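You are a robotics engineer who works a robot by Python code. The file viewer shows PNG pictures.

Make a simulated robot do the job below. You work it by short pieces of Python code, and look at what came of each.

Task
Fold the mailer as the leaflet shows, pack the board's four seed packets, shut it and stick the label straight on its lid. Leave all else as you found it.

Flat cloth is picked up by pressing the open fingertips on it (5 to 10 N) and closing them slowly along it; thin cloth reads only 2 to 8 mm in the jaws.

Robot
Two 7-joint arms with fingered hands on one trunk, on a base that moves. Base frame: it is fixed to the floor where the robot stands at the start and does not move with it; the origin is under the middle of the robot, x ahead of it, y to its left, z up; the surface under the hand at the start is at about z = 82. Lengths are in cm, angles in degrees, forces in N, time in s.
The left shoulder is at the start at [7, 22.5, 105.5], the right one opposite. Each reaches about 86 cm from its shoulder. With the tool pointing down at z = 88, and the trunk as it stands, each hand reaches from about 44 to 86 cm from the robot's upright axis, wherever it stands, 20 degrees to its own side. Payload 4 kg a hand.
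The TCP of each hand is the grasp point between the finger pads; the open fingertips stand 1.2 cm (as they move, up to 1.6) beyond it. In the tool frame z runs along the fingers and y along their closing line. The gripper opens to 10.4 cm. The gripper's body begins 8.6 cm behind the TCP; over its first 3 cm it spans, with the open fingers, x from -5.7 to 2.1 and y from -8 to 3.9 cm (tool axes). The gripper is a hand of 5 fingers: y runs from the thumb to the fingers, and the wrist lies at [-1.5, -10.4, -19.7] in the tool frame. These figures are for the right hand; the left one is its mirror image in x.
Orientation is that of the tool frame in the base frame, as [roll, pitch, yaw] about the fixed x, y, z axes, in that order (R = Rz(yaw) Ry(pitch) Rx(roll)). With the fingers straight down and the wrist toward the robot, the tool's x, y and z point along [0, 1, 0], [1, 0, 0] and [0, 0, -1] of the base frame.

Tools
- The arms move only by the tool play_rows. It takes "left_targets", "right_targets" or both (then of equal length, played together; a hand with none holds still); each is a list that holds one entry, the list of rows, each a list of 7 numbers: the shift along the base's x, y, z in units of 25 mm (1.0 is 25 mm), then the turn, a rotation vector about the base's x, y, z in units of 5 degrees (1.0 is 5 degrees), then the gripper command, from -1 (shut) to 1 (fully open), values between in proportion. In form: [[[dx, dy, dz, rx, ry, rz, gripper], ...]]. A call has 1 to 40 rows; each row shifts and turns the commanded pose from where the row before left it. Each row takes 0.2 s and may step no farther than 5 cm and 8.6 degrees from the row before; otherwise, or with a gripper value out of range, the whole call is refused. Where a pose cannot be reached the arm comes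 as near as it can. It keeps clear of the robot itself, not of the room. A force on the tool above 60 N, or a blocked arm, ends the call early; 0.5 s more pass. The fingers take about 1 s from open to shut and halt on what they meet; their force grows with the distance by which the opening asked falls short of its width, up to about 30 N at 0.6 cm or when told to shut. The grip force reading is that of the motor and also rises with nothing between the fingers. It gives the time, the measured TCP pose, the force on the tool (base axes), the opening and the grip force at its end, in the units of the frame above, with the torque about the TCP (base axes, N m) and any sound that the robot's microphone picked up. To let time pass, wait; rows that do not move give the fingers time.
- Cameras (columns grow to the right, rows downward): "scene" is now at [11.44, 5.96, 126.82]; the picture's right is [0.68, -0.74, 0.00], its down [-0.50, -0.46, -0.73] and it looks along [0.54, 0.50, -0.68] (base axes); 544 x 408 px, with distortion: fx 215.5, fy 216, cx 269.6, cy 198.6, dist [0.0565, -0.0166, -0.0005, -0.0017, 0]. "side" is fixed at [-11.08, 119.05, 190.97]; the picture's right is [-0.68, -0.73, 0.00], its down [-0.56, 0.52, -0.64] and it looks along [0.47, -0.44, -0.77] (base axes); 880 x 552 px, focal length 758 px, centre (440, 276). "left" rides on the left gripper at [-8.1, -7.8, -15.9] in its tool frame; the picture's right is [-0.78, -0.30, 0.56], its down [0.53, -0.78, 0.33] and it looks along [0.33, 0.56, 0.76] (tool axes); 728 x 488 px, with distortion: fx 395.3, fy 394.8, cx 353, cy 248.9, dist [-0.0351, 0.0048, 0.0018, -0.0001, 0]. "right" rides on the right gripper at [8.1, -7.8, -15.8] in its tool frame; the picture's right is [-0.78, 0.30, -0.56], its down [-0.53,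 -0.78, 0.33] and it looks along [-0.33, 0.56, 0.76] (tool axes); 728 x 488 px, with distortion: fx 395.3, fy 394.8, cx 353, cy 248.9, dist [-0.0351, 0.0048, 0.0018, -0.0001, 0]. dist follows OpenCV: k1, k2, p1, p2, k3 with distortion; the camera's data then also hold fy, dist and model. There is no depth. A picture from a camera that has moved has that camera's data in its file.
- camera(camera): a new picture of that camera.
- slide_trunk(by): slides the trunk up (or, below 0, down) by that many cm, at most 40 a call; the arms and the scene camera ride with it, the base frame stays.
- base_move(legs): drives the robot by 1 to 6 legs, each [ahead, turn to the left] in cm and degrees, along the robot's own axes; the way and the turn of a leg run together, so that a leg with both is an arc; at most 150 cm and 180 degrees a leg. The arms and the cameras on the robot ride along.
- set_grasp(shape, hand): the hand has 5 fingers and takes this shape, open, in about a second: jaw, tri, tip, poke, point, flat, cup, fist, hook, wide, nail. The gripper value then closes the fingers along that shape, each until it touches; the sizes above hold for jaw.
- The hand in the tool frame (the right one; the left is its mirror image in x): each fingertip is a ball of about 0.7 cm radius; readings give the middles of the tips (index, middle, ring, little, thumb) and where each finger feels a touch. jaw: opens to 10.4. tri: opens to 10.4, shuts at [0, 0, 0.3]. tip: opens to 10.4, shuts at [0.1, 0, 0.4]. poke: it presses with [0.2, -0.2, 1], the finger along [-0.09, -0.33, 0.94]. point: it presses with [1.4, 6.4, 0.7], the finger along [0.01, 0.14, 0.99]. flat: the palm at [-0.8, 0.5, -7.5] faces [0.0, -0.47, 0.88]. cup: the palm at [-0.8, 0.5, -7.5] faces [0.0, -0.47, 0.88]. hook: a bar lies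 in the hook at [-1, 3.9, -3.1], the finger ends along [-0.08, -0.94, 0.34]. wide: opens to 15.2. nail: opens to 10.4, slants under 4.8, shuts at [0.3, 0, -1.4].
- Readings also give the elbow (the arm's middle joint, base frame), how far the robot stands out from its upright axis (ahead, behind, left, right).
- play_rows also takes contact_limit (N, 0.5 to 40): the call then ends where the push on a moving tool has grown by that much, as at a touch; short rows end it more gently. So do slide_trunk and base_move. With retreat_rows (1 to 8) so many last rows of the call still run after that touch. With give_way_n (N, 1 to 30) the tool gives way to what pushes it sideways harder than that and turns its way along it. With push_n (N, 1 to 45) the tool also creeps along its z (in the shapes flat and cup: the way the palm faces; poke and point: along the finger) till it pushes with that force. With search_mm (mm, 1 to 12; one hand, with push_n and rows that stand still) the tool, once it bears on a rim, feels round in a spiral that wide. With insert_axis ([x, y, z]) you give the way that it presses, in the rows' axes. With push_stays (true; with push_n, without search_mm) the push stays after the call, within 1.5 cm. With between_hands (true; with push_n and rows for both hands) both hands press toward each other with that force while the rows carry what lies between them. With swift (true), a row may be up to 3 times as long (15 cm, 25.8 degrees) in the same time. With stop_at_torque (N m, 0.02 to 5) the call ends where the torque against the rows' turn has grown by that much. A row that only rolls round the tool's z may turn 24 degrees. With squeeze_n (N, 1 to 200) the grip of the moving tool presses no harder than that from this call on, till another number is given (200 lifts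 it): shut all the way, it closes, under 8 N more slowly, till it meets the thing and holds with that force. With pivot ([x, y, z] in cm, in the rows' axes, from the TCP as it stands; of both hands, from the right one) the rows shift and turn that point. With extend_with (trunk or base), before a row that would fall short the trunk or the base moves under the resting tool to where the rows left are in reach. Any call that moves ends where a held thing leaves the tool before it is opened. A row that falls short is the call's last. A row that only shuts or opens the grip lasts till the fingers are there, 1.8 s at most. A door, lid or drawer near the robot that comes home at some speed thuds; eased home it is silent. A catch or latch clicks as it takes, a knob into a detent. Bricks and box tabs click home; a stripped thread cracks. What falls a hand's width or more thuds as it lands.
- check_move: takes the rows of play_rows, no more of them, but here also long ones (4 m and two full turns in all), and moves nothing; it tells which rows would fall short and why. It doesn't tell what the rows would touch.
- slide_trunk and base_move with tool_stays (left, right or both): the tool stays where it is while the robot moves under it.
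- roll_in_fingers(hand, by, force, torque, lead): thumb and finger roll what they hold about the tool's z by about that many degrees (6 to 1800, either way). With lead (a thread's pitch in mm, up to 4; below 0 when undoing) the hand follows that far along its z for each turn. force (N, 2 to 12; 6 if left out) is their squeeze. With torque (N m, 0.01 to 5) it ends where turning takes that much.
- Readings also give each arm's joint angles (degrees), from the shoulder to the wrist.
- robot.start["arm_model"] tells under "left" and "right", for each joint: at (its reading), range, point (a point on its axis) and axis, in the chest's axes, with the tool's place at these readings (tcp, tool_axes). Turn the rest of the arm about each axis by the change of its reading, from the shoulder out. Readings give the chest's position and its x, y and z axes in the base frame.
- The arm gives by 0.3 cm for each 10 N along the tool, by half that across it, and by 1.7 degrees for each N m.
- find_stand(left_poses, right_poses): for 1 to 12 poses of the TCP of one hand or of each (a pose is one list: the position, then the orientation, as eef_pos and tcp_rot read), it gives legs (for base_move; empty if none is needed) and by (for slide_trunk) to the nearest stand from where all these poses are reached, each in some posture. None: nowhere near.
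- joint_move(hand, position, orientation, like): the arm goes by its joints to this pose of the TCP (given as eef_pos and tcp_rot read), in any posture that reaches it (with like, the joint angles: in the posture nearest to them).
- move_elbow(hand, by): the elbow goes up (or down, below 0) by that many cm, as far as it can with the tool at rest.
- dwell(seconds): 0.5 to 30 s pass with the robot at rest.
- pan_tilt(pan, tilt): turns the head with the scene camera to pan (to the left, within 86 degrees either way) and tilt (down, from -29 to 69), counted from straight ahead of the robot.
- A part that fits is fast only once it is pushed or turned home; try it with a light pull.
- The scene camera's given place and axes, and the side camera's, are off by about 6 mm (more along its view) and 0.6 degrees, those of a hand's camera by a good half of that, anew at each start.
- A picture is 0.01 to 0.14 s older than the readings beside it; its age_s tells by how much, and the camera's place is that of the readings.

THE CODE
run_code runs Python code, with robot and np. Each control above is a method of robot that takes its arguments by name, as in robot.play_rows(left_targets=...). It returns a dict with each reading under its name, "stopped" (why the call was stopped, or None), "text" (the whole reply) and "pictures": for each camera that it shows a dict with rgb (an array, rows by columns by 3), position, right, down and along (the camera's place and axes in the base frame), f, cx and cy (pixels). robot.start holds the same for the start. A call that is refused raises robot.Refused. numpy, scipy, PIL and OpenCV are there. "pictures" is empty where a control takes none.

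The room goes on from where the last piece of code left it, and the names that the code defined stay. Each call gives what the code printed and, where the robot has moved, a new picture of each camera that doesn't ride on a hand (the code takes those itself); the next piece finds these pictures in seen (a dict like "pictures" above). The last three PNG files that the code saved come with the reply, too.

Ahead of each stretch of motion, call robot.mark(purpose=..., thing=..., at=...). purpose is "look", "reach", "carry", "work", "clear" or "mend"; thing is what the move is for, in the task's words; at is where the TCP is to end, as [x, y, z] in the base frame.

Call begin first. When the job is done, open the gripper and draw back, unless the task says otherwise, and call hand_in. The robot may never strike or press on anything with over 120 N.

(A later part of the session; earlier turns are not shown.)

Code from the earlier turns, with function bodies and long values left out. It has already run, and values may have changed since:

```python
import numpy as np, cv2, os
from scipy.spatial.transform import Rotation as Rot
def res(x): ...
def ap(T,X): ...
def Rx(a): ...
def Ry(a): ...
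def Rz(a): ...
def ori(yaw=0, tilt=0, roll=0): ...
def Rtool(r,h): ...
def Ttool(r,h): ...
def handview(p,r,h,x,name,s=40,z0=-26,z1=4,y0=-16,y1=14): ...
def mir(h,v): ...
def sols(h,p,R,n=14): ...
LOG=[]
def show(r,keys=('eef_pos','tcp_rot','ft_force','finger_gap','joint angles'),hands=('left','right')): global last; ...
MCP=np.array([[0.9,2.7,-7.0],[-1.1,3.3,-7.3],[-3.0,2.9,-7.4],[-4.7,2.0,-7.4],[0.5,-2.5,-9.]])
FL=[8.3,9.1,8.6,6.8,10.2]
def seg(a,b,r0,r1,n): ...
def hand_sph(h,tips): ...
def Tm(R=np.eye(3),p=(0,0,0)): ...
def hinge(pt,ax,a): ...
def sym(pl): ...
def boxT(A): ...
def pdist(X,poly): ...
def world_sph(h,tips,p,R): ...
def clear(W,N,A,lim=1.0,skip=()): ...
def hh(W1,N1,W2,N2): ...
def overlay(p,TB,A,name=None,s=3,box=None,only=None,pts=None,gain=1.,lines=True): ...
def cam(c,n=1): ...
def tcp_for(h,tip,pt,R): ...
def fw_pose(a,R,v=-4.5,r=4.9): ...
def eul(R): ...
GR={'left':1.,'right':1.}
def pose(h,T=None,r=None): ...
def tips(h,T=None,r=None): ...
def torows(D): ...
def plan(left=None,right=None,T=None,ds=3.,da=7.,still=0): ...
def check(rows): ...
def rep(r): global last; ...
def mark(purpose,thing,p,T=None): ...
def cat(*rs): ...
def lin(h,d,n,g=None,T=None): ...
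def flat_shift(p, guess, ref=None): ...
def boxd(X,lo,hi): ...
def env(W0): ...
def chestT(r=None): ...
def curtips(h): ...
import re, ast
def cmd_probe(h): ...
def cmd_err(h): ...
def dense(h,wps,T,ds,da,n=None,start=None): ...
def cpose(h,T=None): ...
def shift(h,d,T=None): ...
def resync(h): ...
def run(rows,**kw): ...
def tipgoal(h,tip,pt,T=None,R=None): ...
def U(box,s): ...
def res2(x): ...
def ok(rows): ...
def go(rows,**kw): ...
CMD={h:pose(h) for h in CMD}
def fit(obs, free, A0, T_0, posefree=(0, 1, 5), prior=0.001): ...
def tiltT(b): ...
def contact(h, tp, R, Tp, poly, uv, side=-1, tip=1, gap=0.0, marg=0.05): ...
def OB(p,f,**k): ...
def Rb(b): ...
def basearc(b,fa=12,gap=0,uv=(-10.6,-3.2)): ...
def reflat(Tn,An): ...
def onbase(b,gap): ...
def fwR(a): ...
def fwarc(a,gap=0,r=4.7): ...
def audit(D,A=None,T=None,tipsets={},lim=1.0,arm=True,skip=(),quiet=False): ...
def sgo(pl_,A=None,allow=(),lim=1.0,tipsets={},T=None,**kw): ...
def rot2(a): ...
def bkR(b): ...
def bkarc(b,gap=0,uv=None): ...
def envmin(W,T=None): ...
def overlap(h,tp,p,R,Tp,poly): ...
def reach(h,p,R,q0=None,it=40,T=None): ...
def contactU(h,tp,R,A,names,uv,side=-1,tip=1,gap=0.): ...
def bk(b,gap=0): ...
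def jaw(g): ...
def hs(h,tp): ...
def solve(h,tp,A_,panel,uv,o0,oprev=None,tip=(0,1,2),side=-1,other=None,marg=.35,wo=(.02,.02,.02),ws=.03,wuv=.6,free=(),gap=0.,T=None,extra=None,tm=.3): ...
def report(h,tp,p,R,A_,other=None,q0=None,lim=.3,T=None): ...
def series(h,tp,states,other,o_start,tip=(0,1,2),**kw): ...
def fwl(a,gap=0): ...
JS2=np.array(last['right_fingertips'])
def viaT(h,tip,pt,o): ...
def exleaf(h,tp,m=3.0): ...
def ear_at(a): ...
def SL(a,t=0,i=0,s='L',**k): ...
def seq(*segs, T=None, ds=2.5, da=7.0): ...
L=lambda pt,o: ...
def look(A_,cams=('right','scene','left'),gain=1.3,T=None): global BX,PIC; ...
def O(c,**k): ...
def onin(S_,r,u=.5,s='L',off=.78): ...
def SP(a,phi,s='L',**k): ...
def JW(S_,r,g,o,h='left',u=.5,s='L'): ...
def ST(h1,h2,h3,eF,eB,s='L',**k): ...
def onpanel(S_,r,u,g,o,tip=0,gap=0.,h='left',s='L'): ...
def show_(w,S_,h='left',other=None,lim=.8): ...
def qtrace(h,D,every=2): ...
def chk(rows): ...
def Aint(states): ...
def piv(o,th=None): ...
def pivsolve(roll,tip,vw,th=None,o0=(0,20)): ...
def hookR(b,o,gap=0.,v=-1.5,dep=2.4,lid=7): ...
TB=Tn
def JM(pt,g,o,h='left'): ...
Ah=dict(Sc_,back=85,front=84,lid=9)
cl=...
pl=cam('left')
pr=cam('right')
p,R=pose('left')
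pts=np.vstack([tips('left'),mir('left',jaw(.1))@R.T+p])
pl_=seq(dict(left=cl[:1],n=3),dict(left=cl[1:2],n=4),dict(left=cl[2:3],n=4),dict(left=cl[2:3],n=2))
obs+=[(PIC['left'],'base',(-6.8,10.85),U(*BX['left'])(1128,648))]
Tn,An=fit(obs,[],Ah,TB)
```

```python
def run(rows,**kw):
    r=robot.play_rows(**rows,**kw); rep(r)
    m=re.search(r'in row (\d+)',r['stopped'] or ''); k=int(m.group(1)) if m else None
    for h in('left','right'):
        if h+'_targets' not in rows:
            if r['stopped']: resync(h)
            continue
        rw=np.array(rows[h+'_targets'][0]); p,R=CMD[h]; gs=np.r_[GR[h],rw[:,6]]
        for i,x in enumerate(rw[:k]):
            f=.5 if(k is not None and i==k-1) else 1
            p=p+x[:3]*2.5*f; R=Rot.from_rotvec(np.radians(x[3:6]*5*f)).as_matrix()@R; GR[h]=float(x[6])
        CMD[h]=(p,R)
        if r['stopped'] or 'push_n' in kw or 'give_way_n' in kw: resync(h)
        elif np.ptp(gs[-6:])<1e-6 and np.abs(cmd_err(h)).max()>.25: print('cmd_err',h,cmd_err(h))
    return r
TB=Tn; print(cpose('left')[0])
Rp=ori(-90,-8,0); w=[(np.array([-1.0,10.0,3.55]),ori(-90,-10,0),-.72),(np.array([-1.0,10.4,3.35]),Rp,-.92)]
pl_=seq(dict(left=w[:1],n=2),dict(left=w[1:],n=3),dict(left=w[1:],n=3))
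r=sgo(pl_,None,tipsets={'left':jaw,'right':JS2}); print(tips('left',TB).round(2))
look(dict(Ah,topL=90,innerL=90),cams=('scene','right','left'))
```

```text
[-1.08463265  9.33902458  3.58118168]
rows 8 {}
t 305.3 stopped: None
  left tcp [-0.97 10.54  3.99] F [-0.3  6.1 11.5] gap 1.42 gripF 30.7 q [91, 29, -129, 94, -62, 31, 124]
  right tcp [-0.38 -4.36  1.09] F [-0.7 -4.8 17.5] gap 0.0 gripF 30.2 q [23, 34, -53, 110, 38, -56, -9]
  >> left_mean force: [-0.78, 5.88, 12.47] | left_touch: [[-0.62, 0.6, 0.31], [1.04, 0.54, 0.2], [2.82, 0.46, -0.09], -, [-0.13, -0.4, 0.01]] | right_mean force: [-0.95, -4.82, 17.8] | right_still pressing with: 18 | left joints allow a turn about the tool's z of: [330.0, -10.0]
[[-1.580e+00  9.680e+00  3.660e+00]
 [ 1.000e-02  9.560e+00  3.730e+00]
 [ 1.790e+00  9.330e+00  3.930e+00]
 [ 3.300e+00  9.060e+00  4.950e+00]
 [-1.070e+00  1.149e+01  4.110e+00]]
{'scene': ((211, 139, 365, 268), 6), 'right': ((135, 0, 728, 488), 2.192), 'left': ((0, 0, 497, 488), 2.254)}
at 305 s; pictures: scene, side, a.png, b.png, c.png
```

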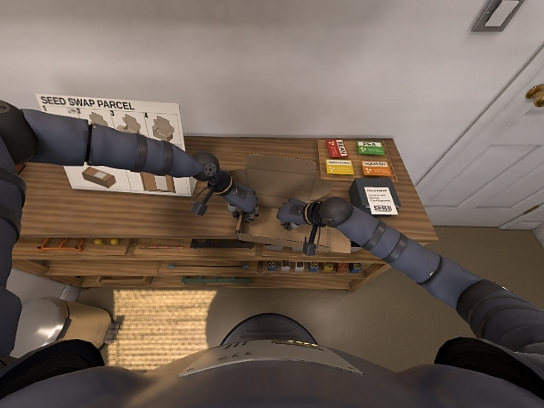

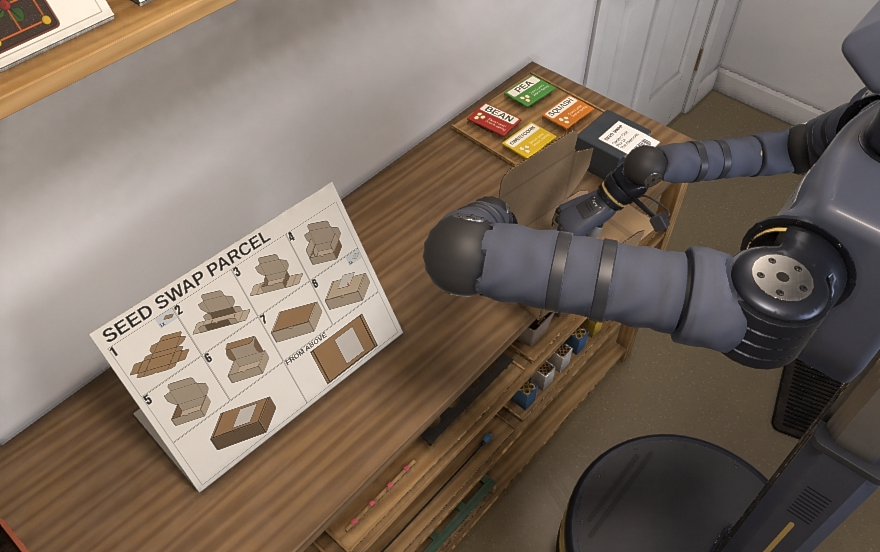

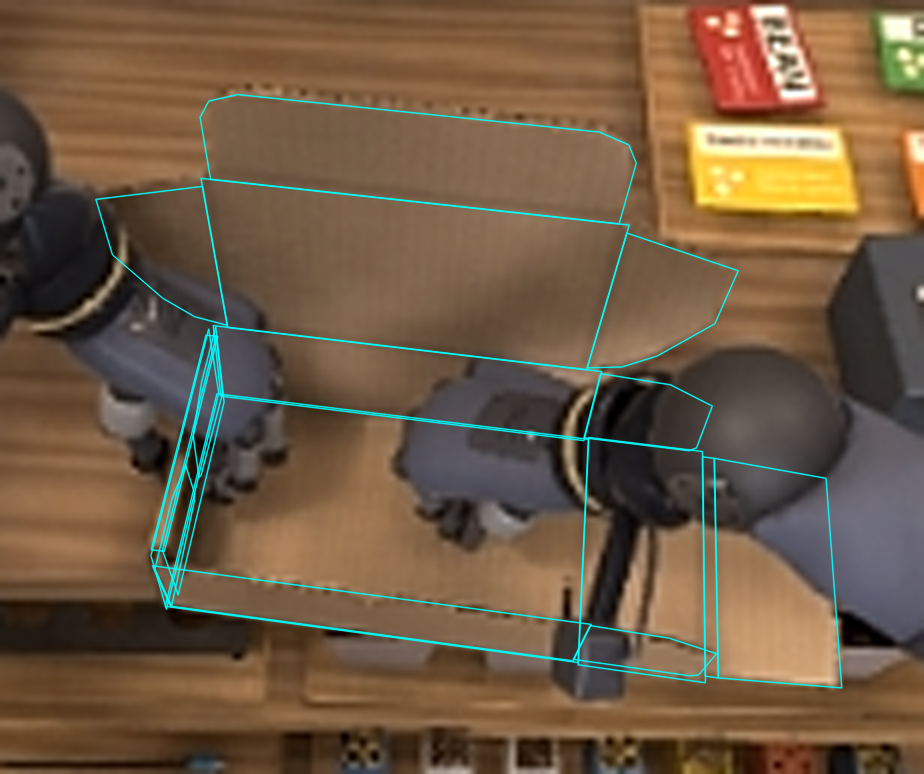

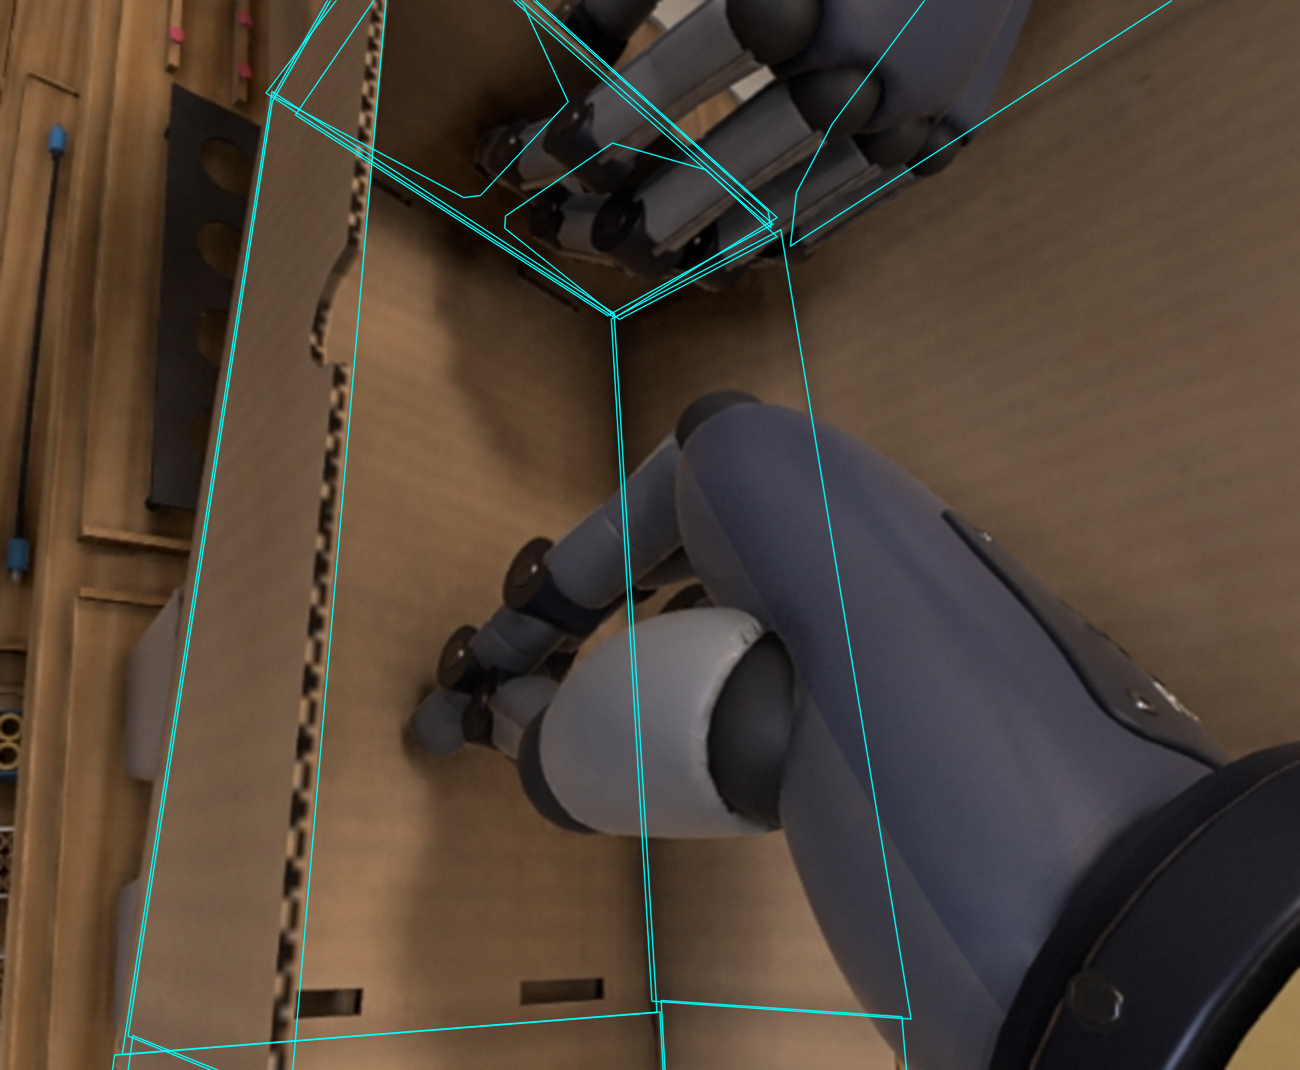

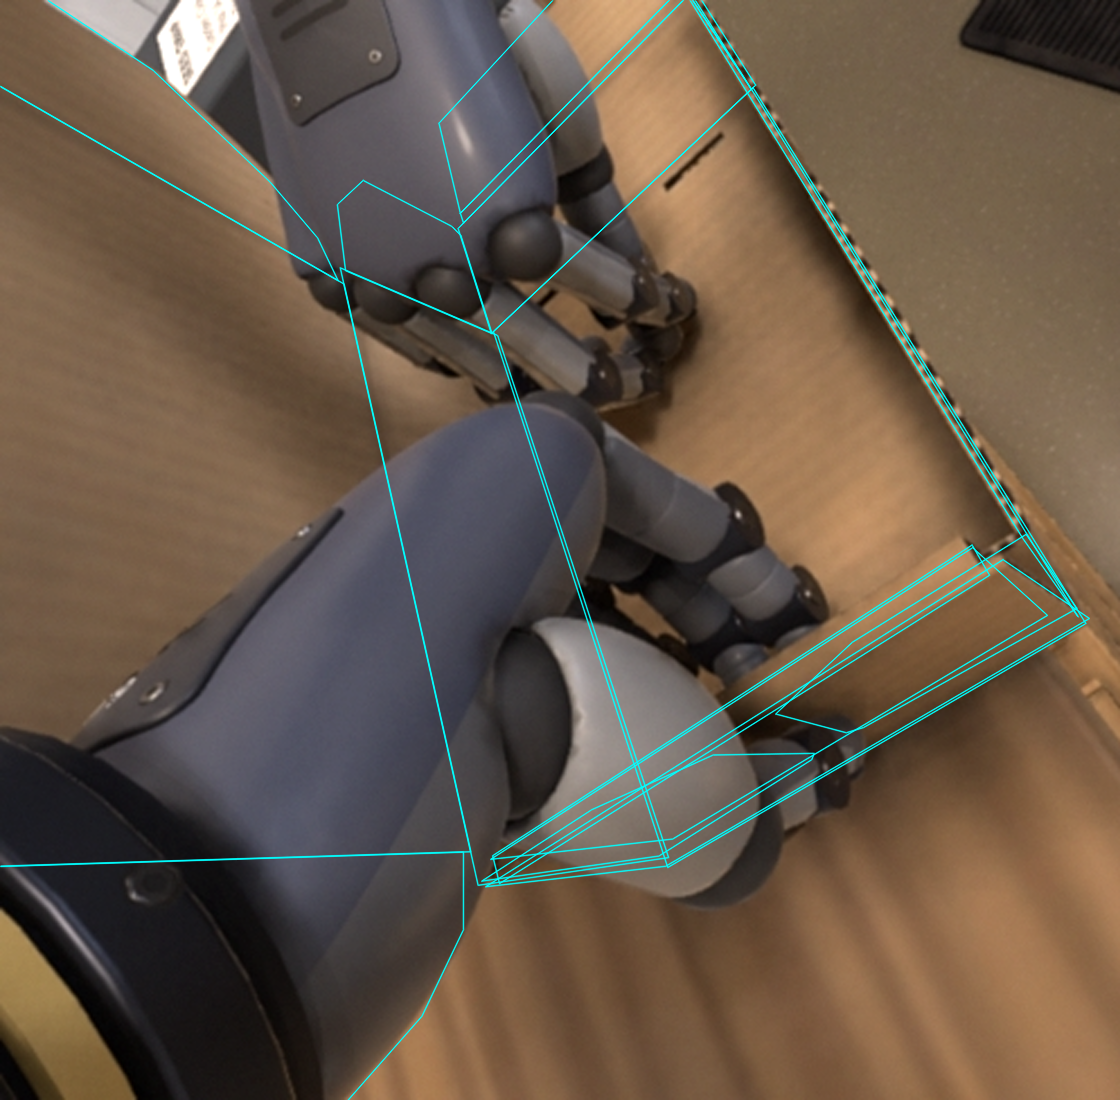

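```python
print([l for t in LOG[-3:] for l in t.split('\n') if 'sound' in l or 'click' in l or 'heard' in l]); print(LOG[-1][-400:])
def zoom(p,box,s,name,gam=.5,A_=None,only=None,pts=None):
    q=dict(p); q['rgb']=np.clip((p['rgb']/255.)**gam*255,0,255); return overlay(q,TB,A_ or {},name,s=s,box=box,only=only,lines=A_ is not None,pts=pts)
pr=cam('right',8)
zoom(pr,(290,50,440,170),8,'a.png',.45)
```

```text
[]
8, 37.9, -56.0, -9.1]
right_elbow: [21.2, -0.75, 101.03]
left joints allow a turn about the tool's z of: [330.0, -10.0]
trunk travel left (down, up): [-76.3, 17.7]
robot x, y, heading: [-2.82, 36.75, 6.5]
stands out: [53.9, 27.0, 45.2, 47.6]
chest position: [-2.76, 36.59, 126.64]
chest axes: [[0.9937, 0.1125, 0.0029], [-0.1125, 0.9937, -0.0002], [-0.0029, -0.0002, 1.0]]
head pan, tilt: [0.0, 55.9]
at 305 s; pictures: a.png
```

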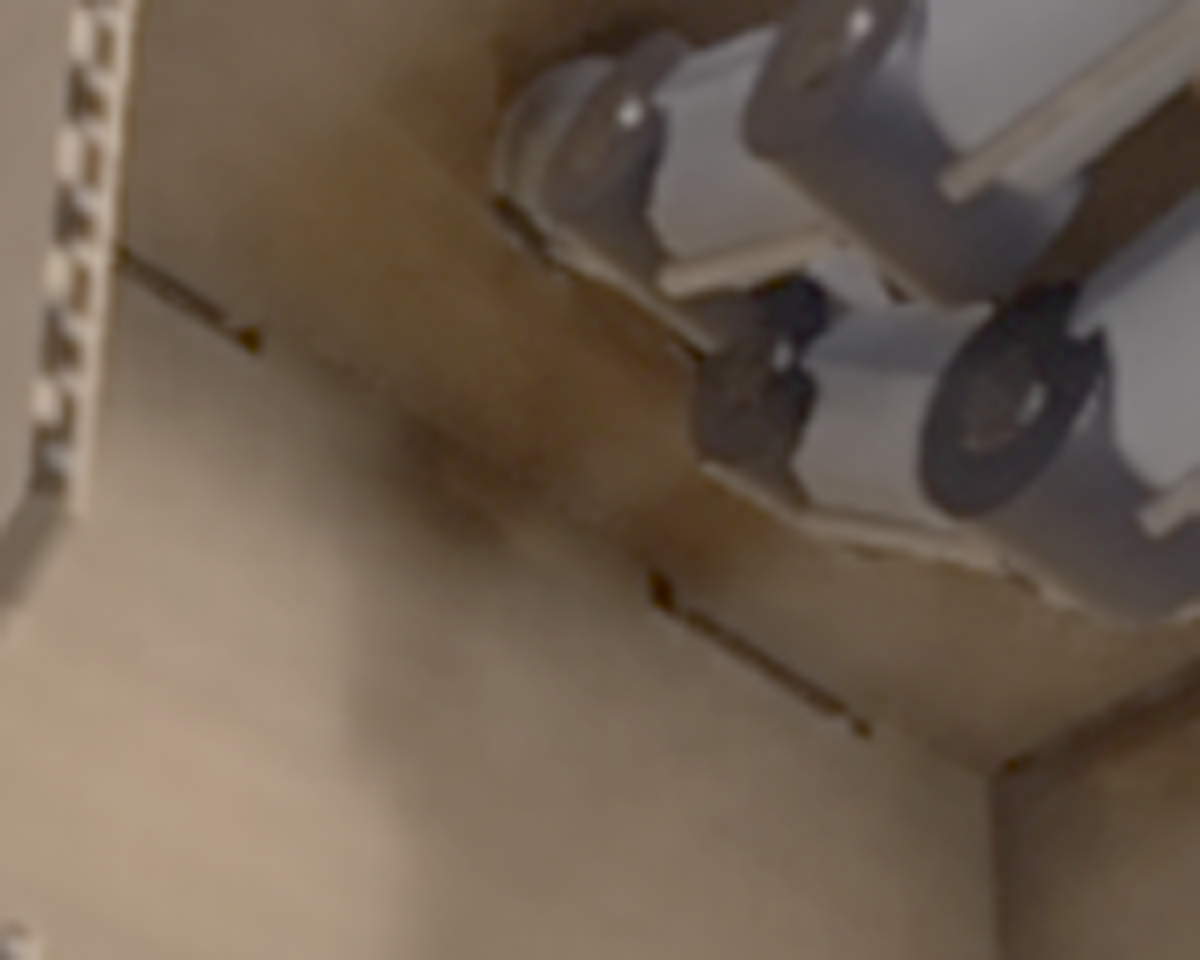

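```python
print(set(l.split(':')[0] for t in LOG for l in t.split('\n'))); print(list(last.keys()))
pts=ap(TB,[(u,v,0) for u in(2.25,4.7,-2.25) for v in(9.97,10.33)]+[(6.6,10.07,0),(0,10.07,0)])
zoom(pr,(290,50,440,170),8,'a.png',.45,pts=pts)
```

```text
{'t', 'left_torque', 'left_touch', 'right_ft_force', 'right_mean force', 'left_ft_force', 'left_elbow', 'left_joint angles', 'right_tcp_rot', 'right_fingertips', 'stopped in row 6 (left hand)', 'chest position', 'right_elbow', 'right_grip_force', 'robot x, y, heading', 'right_joint angles', 'right_touch', "left joints allow a turn about the tool's z of", 'right_still pressing with', 'left_tcp_rot', 'right_finger_gap', 'stands out', 'chest axes', 'right hand out of reach, approached as far as the arm can', 'left_eef_pos', 'left_fingertips', 'left_grip_force', 'head pan, tilt', "right joints allow a turn about the tool's z of", 'stopped in row 7 (left hand)', 'right_shape', 'left_shape', 'trunk travel left (down, up)', 'right_eef_pos', 'left_finger_gap', 'left_mean force', 'right_torque', 'stopped in row 9 (left hand)'}
['stopped', 'text', 't', 'left_eef_pos', 'left_tcp_rot', 'left_ft_force', 'left_mean force', 'left_torque', 'left_finger_gap', 'left_grip_force', 'left_shape', 'left_fingertips', 'left_touch', 'left_joint angles', 'left_elbow', 'right_eef_pos', 'right_tcp_rot', 'right_ft_force', 'right_mean force', 'right_still pressing with', 'right_torque', 'right_finger_gap', 'right_grip_force', 'right_shape', 'right_fingertips', 'right_joint angles', 'right_elbow', "left joints allow a turn about the tool's z of", 'trunk travel left (down, up)', 'robot x, y, heading', 'stands out', 'chest position', 'chest axes', 'head pan, tilt', 'pictures']
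at 305 s; pictures: a.png
```

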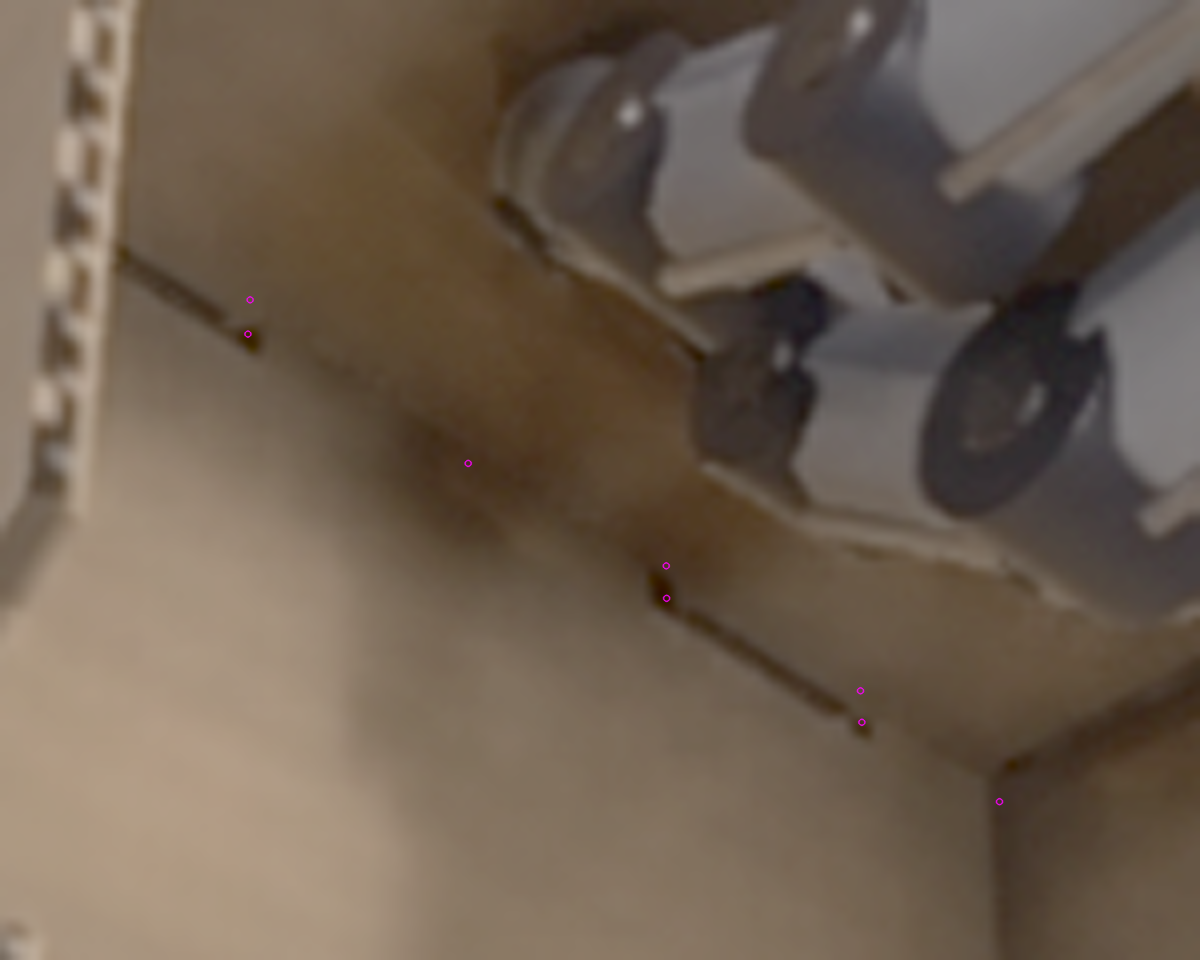

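```python
Af=dict(Ah,topL=90,innerL=90); tp=jaw(-.88); print(MCP,FL); print(last['left_fingertips'])
def topgap(p,R,tp=tp,h='left',sg=1):
    W,N=world_sph(h,tp,p,R); m=W[:,2]>5.0
    d=boxd(W[m,:3]*[1,sg,1],(-6.4,10.05,0),(6.4,10.9,6.42))-W[m,3]; i=d.argmin(); return round(d[i],2),N[m][i],W[m][i,:3].round(1)
for t in (0,15,25,35,45):
    R=ori(-90,t,0)
    for w_ in (3.2,2.6,2.0,1.5):
        p=np.array([-1,10.47,w_]); W,N=world_sph('left',tp,p,R); print(t,w_,topgap(p,R),round(envmin(W)['table'],1),(mir('left',tp)@R.T+p)[[1,4],1:].round(1).tolist())
```

```text
[[ 0.9  2.7 -7. ]
 [-1.1  3.3 -7.3]
 [-3.   2.9 -7.4]
 [-4.7  2.  -7.4]
 [ 0.5 -2.5 -9. ]] [8.3, 9.1, 8.6, 6.8, 10.2]
[[-0.6, 0.9, 0.2], [0.99, 1.0, 0.12], [2.78, 1.19, -0.1], [4.29, 1.29, -1.14], [-0.1, -0.96, 0.02]]
0 3.2 (np.float64(0.73), np.str_('little'), array([3.3, 8.5, 5.3])) 2.3 [[9.5, 2.8], [11.6, 2.9]]
0 2.6 (np.float64(0.94), np.str_('little'), array([3.3, 8.2, 5.2])) 1.7 [[9.5, 2.2], [11.6, 2.3]]
0 2.0 (np.float64(1.13), np.str_('little'), array([3.4, 8. , 5. ])) 1.1 [[9.5, 1.6], [11.6, 1.7]]
0 1.5 (np.float64(1.31), np.str_('little'), array([3.5, 7.8, 6.9])) 0.6 [[9.5, 1.1], [11.6, 1.2]]
15 3.2 (np.float64(-0.02), np.str_('little'), array([3.2, 9.3, 5.2])) 2.1 [[9.4, 3.1], [11.5, 2.6]]
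15 2.6 (np.float64(0.11), np.str_('little'), array([3.3, 9.1, 5.2])) 1.5 [[9.4, 2.5], [11.5, 2.0]]
15 2.0 (np.float64(0.2), np.str_('little'), array([3.3, 9. , 5.1])) 0.9 [[9.4, 1.9], [11.5, 1.4]]
15 1.5 (np.float64(0.12), np.str_('little'), array([3.5, 9.1, 7. ])) 0.4 [[9.4, 1.4], [11.5, 0.9]]
25 3.2 (np.float64(-0.39), np.str_('little'), array([3.2, 9.7, 5.4])) 1.9 [[9.4, 3.3], [11.4, 2.5]]
25 2.6 (np.float64(-0.38), np.str_('little'), array([3.4, 9.5, 6.4])) 1.3 [[9.4, 2.7], [11.4, 1.9]]
25 2.0 (np.float64(-0.47), np.str_('little'), array([3.4, 9.7, 6.7])) 0.7 [[9.4, 2.1], [11.4, 1.3]]
25 1.5 (np.float64(-0.63), np.str_('little'), array([3.5, 9.8, 6.7])) 0.2 [[9.4, 1.6], [11.4, 0.8]]
35 3.2 (np.float64(-0.85), np.str_('little'), array([ 3.3, 10.1,  6.1])) 1.8 [[9.4, 3.5], [11.2, 2.3]]
35 2.6 (np.float64(-0.93), np.str_('little'), array([ 3.3, 10.1,  6. ])) 1.2 [[9.4, 2.9], [11.2, 1.7]]
35 2.0 (np.float64(-1.05), np.str_('little'), array([ 3.4, 10.2,  5.9])) 0.6 [[9.4, 2.3], [11.2, 1.1]]
35 1.5 (np.float64(-1.21), np.str_('little'), array([ 3.4, 10.3,  5.8])) 0.1 [[9.4, 1.8], [11.2, 0.6]]
45 3.2 (np.float64(-1.17), np.str_('little'), array([ 3.2, 10.5,  5.6])) 1.6 [[9.5, 3.6], [11.0, 2.2]]
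45 2.6 (np.float64(-1.13), np.str_('little'), array([ 3.3, 10.6,  5.5])) 1.0 [[9.5, 3.0], [11.0, 1.6]]
45 2.0 (np.float64(-1.1), np.str_('index'), array([-1.7, 10.2,  6.1])) 0.4 [[9.5, 2.4], [11.0, 1.0]]
45 1.5 (np.float64(-1.28), np.str_('index'), array([-1.8, 10.5,  6.1])) -0.1 [[9.5, 1.9], [11.0, 0.5]]
at 305 s; pictures: none, as the robot has not moved
```

```python
p0,R0=cpose('left')
pl_=plan(left=[(p0+[0,.25,-1.7],ori(-90,-3,0),-1)],ds=.35,still=2)
mark('work','mailer left inner wall',p0+[0,.25,-1.7])
r=sgo(pl_,None,tipsets={'left':jaw,'right':JS2}); print(tips('left',TB).round(2))
pr=cam('right',8); zoom(pr,(290,50,440,170),8,'a.png',.45,pts=pts); PIC['left']=cam('left',2); overlay(PIC['left'],TB,Af,'b.png',box=(330,200,520,330),s=6,gain=1.4)
```

```text
rows 5 {'left table': (0.67, 'index', 5)}
t 306.8 stopped: None
  left tcp [-0.95 10.57  2.86] F [-1.1  4.  24.3] gap 1.38 gripF 29.7 q [86, 33, -124, 92, -58, 31, 115]
  right tcp [-0.39 -4.37  1.1 ] F [ 0.1 -3.  18.2] gap 0.0 gripF 30.3 q [23, 34, -53, 110, 38, -56, -9]
  >> left_mean force: [-0.86, 3.6, 25.25] | left_touch: [[-0.69, 0.43, 0.14], [1.02, 0.42, 0.19], [2.83, 0.47, -0.08], -, [-0.13, -0.36, -0.01]] | right_mean force: [0.65, -3.29, 18.19] | right_still pressing with: 18 | left joints allow a turn about the tool's z of: [330.0, -20.0]
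[[-1.61  9.77  2.57]
 [ 0.04  9.58  2.69]
 [ 1.86  9.56  3.11]
 [ 3.33  9.2   3.97]
 [-1.04 11.53  2.89]]
at 307 s; pictures: scene, side, a.png, b.png
```

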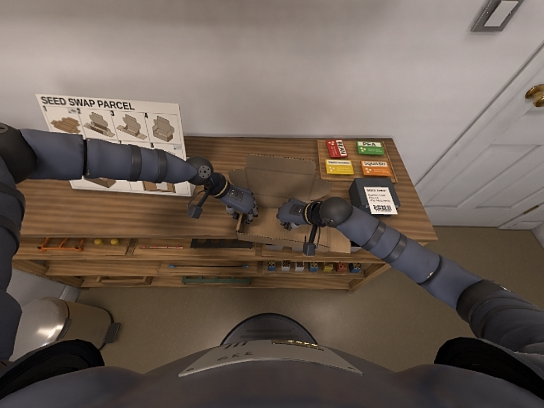

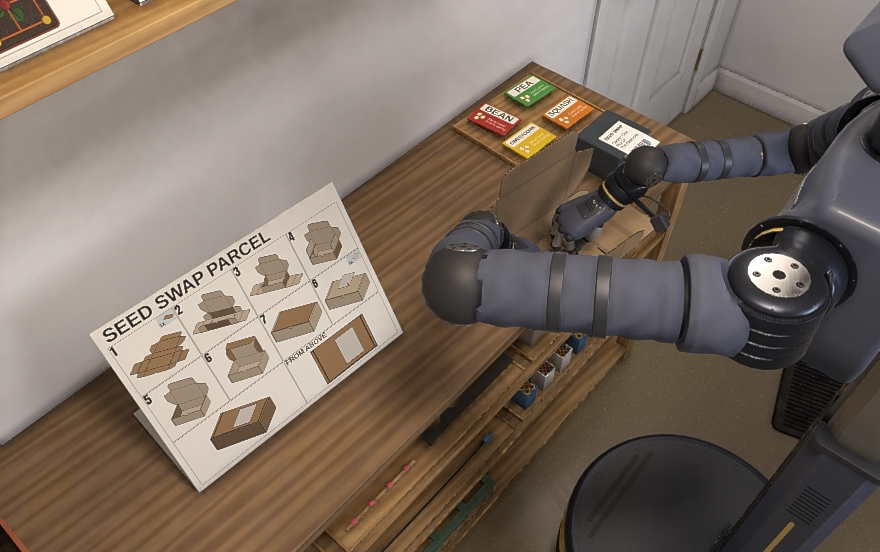

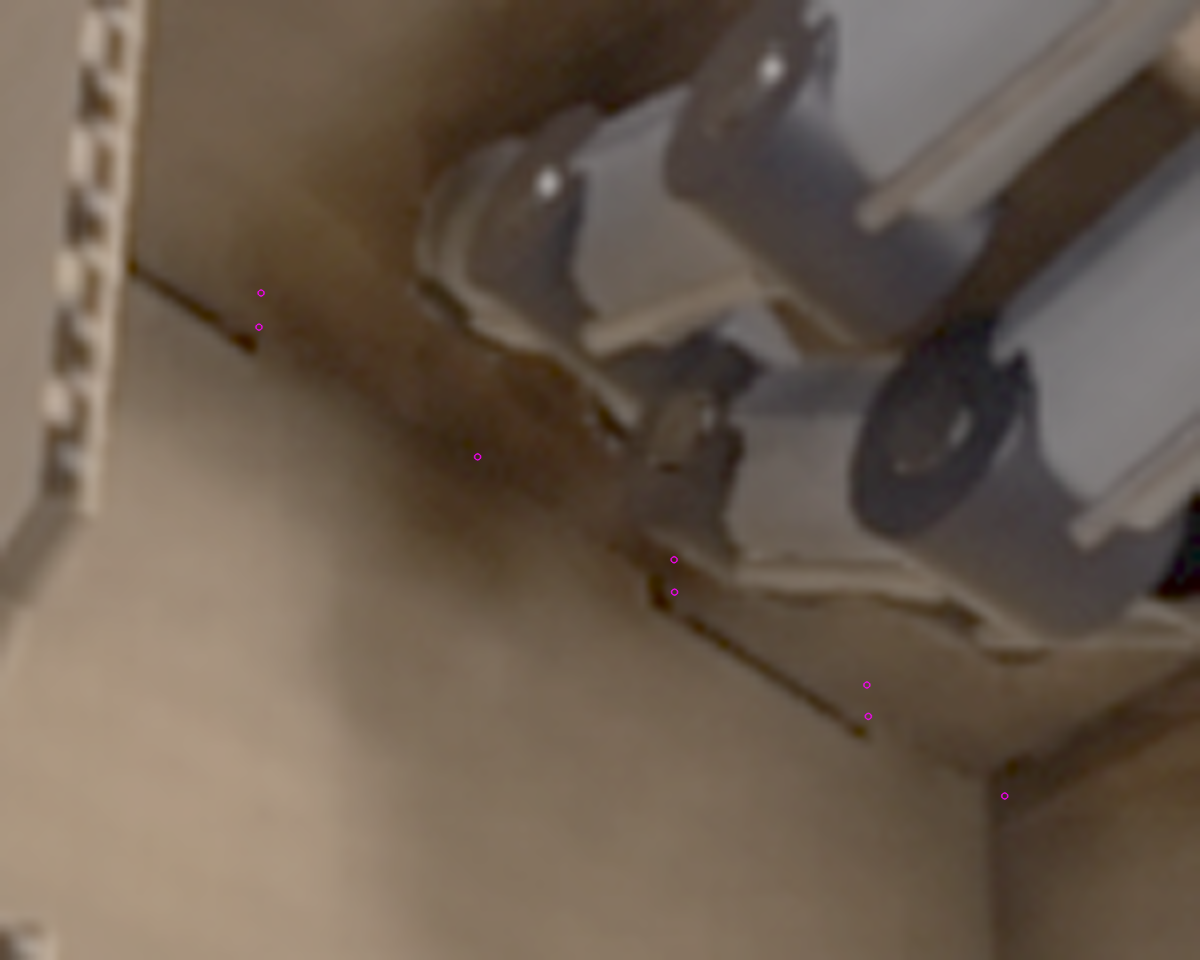

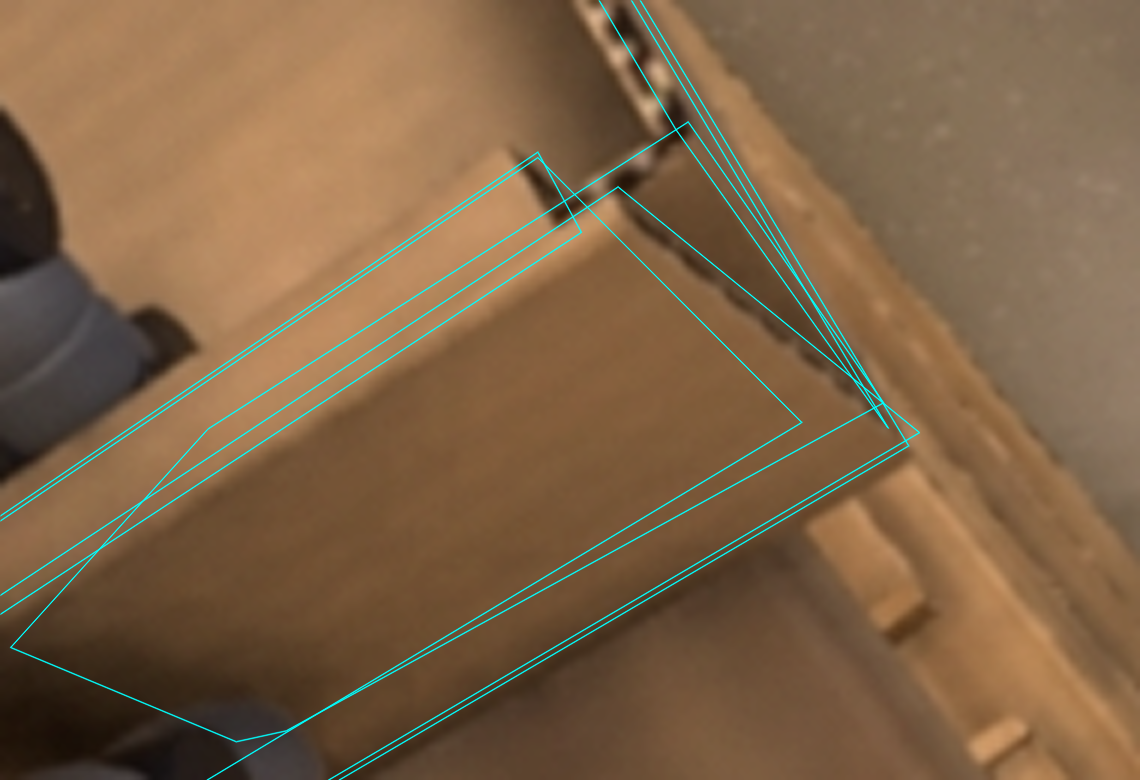

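```python
p0,R0=cpose('left'); print(p0)
pl_=seq(dict(left=[(p0+[0,-.2,.2],R0,-.84)],n=2),dict(left=[(p0+[0,-.45,.2],R0,-.7)],n=2),dict(left=[(p0+[0,-.45,.2],R0,-.7)],n=3))
r=sgo(pl_,None,tipsets={'left':jaw,'right':JS2}); print(tips('left',TB).round(2))
pr=cam('right',8); zoom(pr,(290,50,440,170),8,'a.png',.45,pts=pts); PIC['left']=cam('left',2); overlay(PIC['left'],TB,Af,'b.png',box=(330,200,520,330),s=6,gain=1.4)
```

```text
[-1.   10.65  1.65]
rows 7 {'left table': (0.67, 'index', 0)}
t 309.3 stopped: None
  left tcp [-0.95 10.08  1.8 ] F [ 0.2 -0.4  0.4] gap 1.59 gripF 0.0 q [85, 32, -124, 92, -58, 31, 115]
  right tcp [-0.38 -4.37  1.1 ] F [-0.6 -2.6 18.5] gap 0.0 gripF 29.8 q [23, 35, -53, 110, 38, -56, -9]
  >> left_mean force: [0.14, 1.12, 0.51] | right_mean force: [-1.39, -3.03, 18.23] | right_still pressing with: 18 | left joints allow a turn about the tool's z of: [330.0, -20.0]
[[-1.51  8.7   1.39]
 [ 0.08  8.63  1.3 ]
 [ 1.83  8.51  1.79]
 [ 3.34  8.24  2.95]
 [-0.87 11.74  1.6 ]]
at 309 s; pictures: scene, side, a.png, b.png
```

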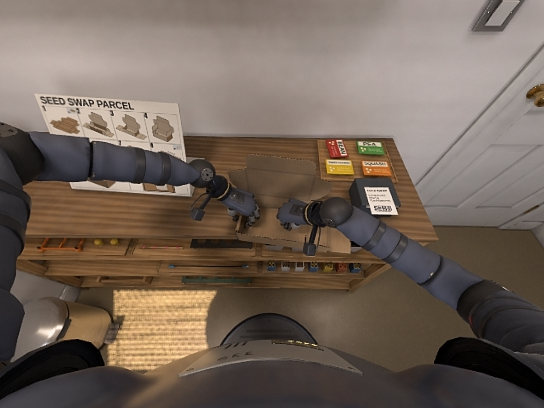

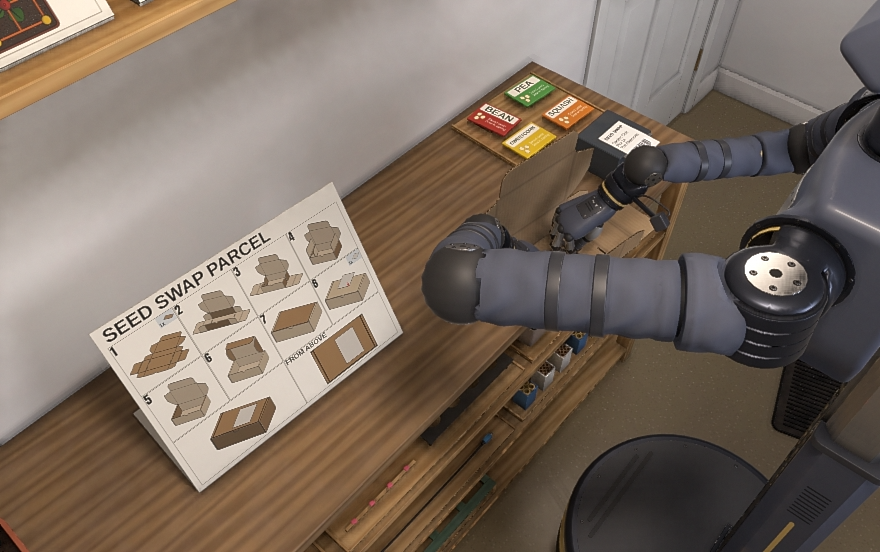

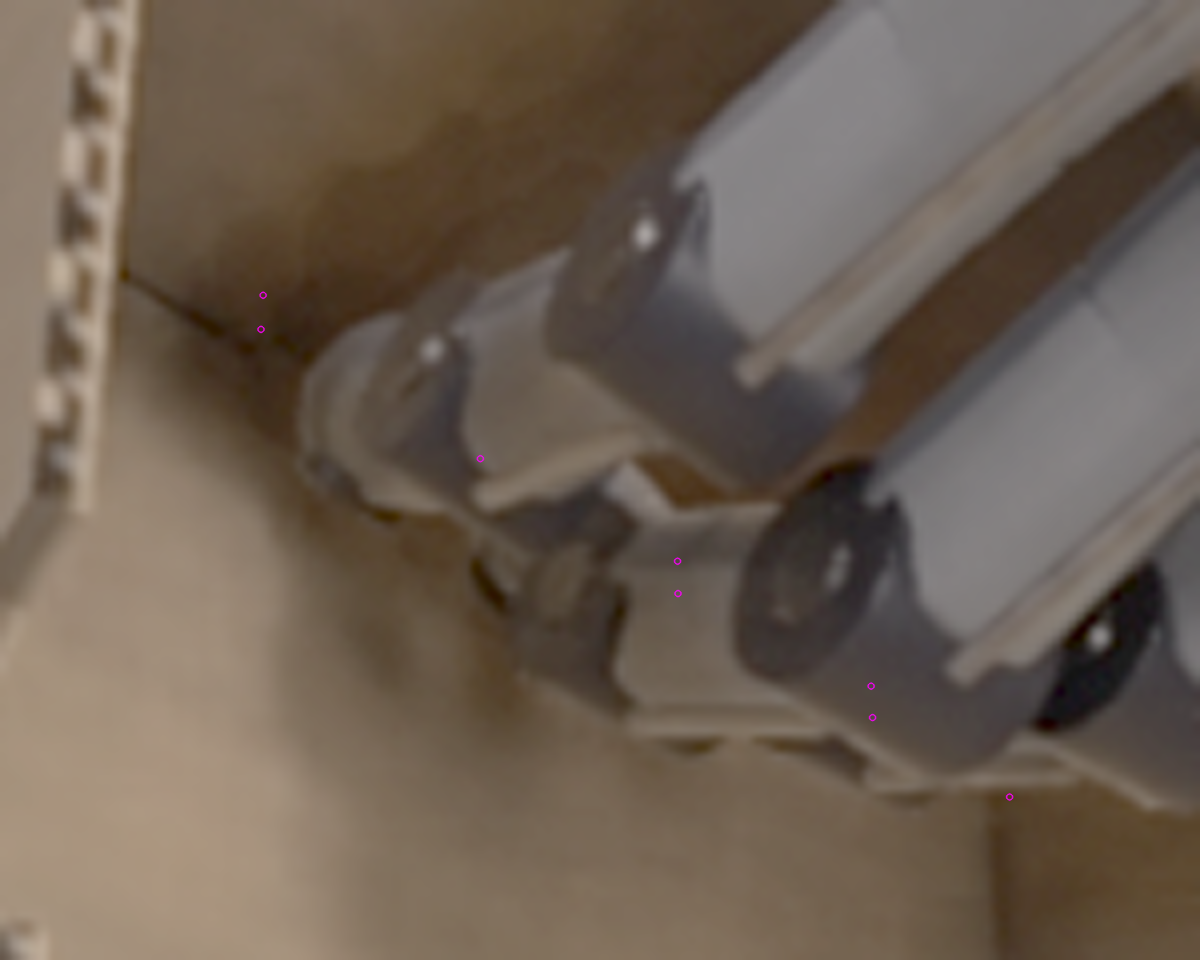

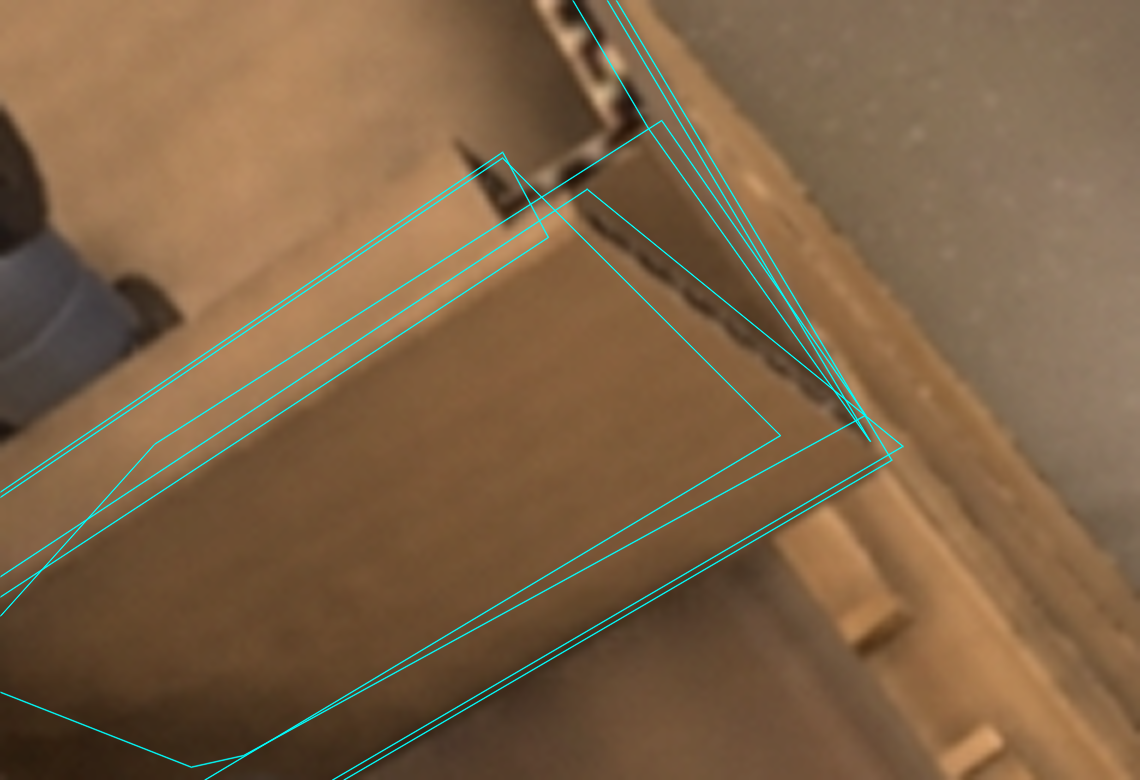

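```python
p0,R0=cpose('left'); Rp=ori(-90,0,2)
pl_=seq(dict(left=[(np.array([-1.0,10.4,3.5]),R0,-.65),(np.array([-1.0,10.5,8.2]),Rp,-.65)],ds=2.5),dict(left=[(np.array([-.8,10.85,8.3]),Rp,-1)],n=2),dict(left=[(np.array([-.8,10.85,7.95]),Rp,-1)],n=3))
mark('work','mailer left wall top',(-.8,10.85,7.4))
r=sgo(pl_,None,tipsets={'left':jaw,'right':JS2}); print(tips('left',TB).round(2))
pr=cam('right',8); zoom(pr,(290,50,440,170),8,'a.png',.45,pts=pts); PIC['left']=cam('left',2); overlay(PIC['left'],TB,Af,'b.png',gain=1.4)
```

```text
rows 8 {'left table': (0.83, 'middle', 0)}
t 311.4 stopped: None
  left tcp [-0.85 10.89  7.88] F [ 0.3 -0.1 -0.1] gap 0.0 gripF 29.7 q [90, 38, -122, 99, -57, 33, 115]
  right tcp [-0.38 -4.36  1.1 ] F [-1.9 -3.2 18. ] gap 0.0 gripF 30.4 q [23, 35, -53, 110, 38, -56, -9]
  >> right_still pressing with: 18 | left joints allow a turn about the tool's z of: [330.0, -20.0]
[[-1.48 10.6   7.44]
 [ 0.14 10.52  7.59]
 [ 1.95 10.58  8.03]
 [ 3.42 10.18  9.18]
 [-0.74 10.95  7.76]]
at 311 s; pictures: scene, side, a.png, b.png
```

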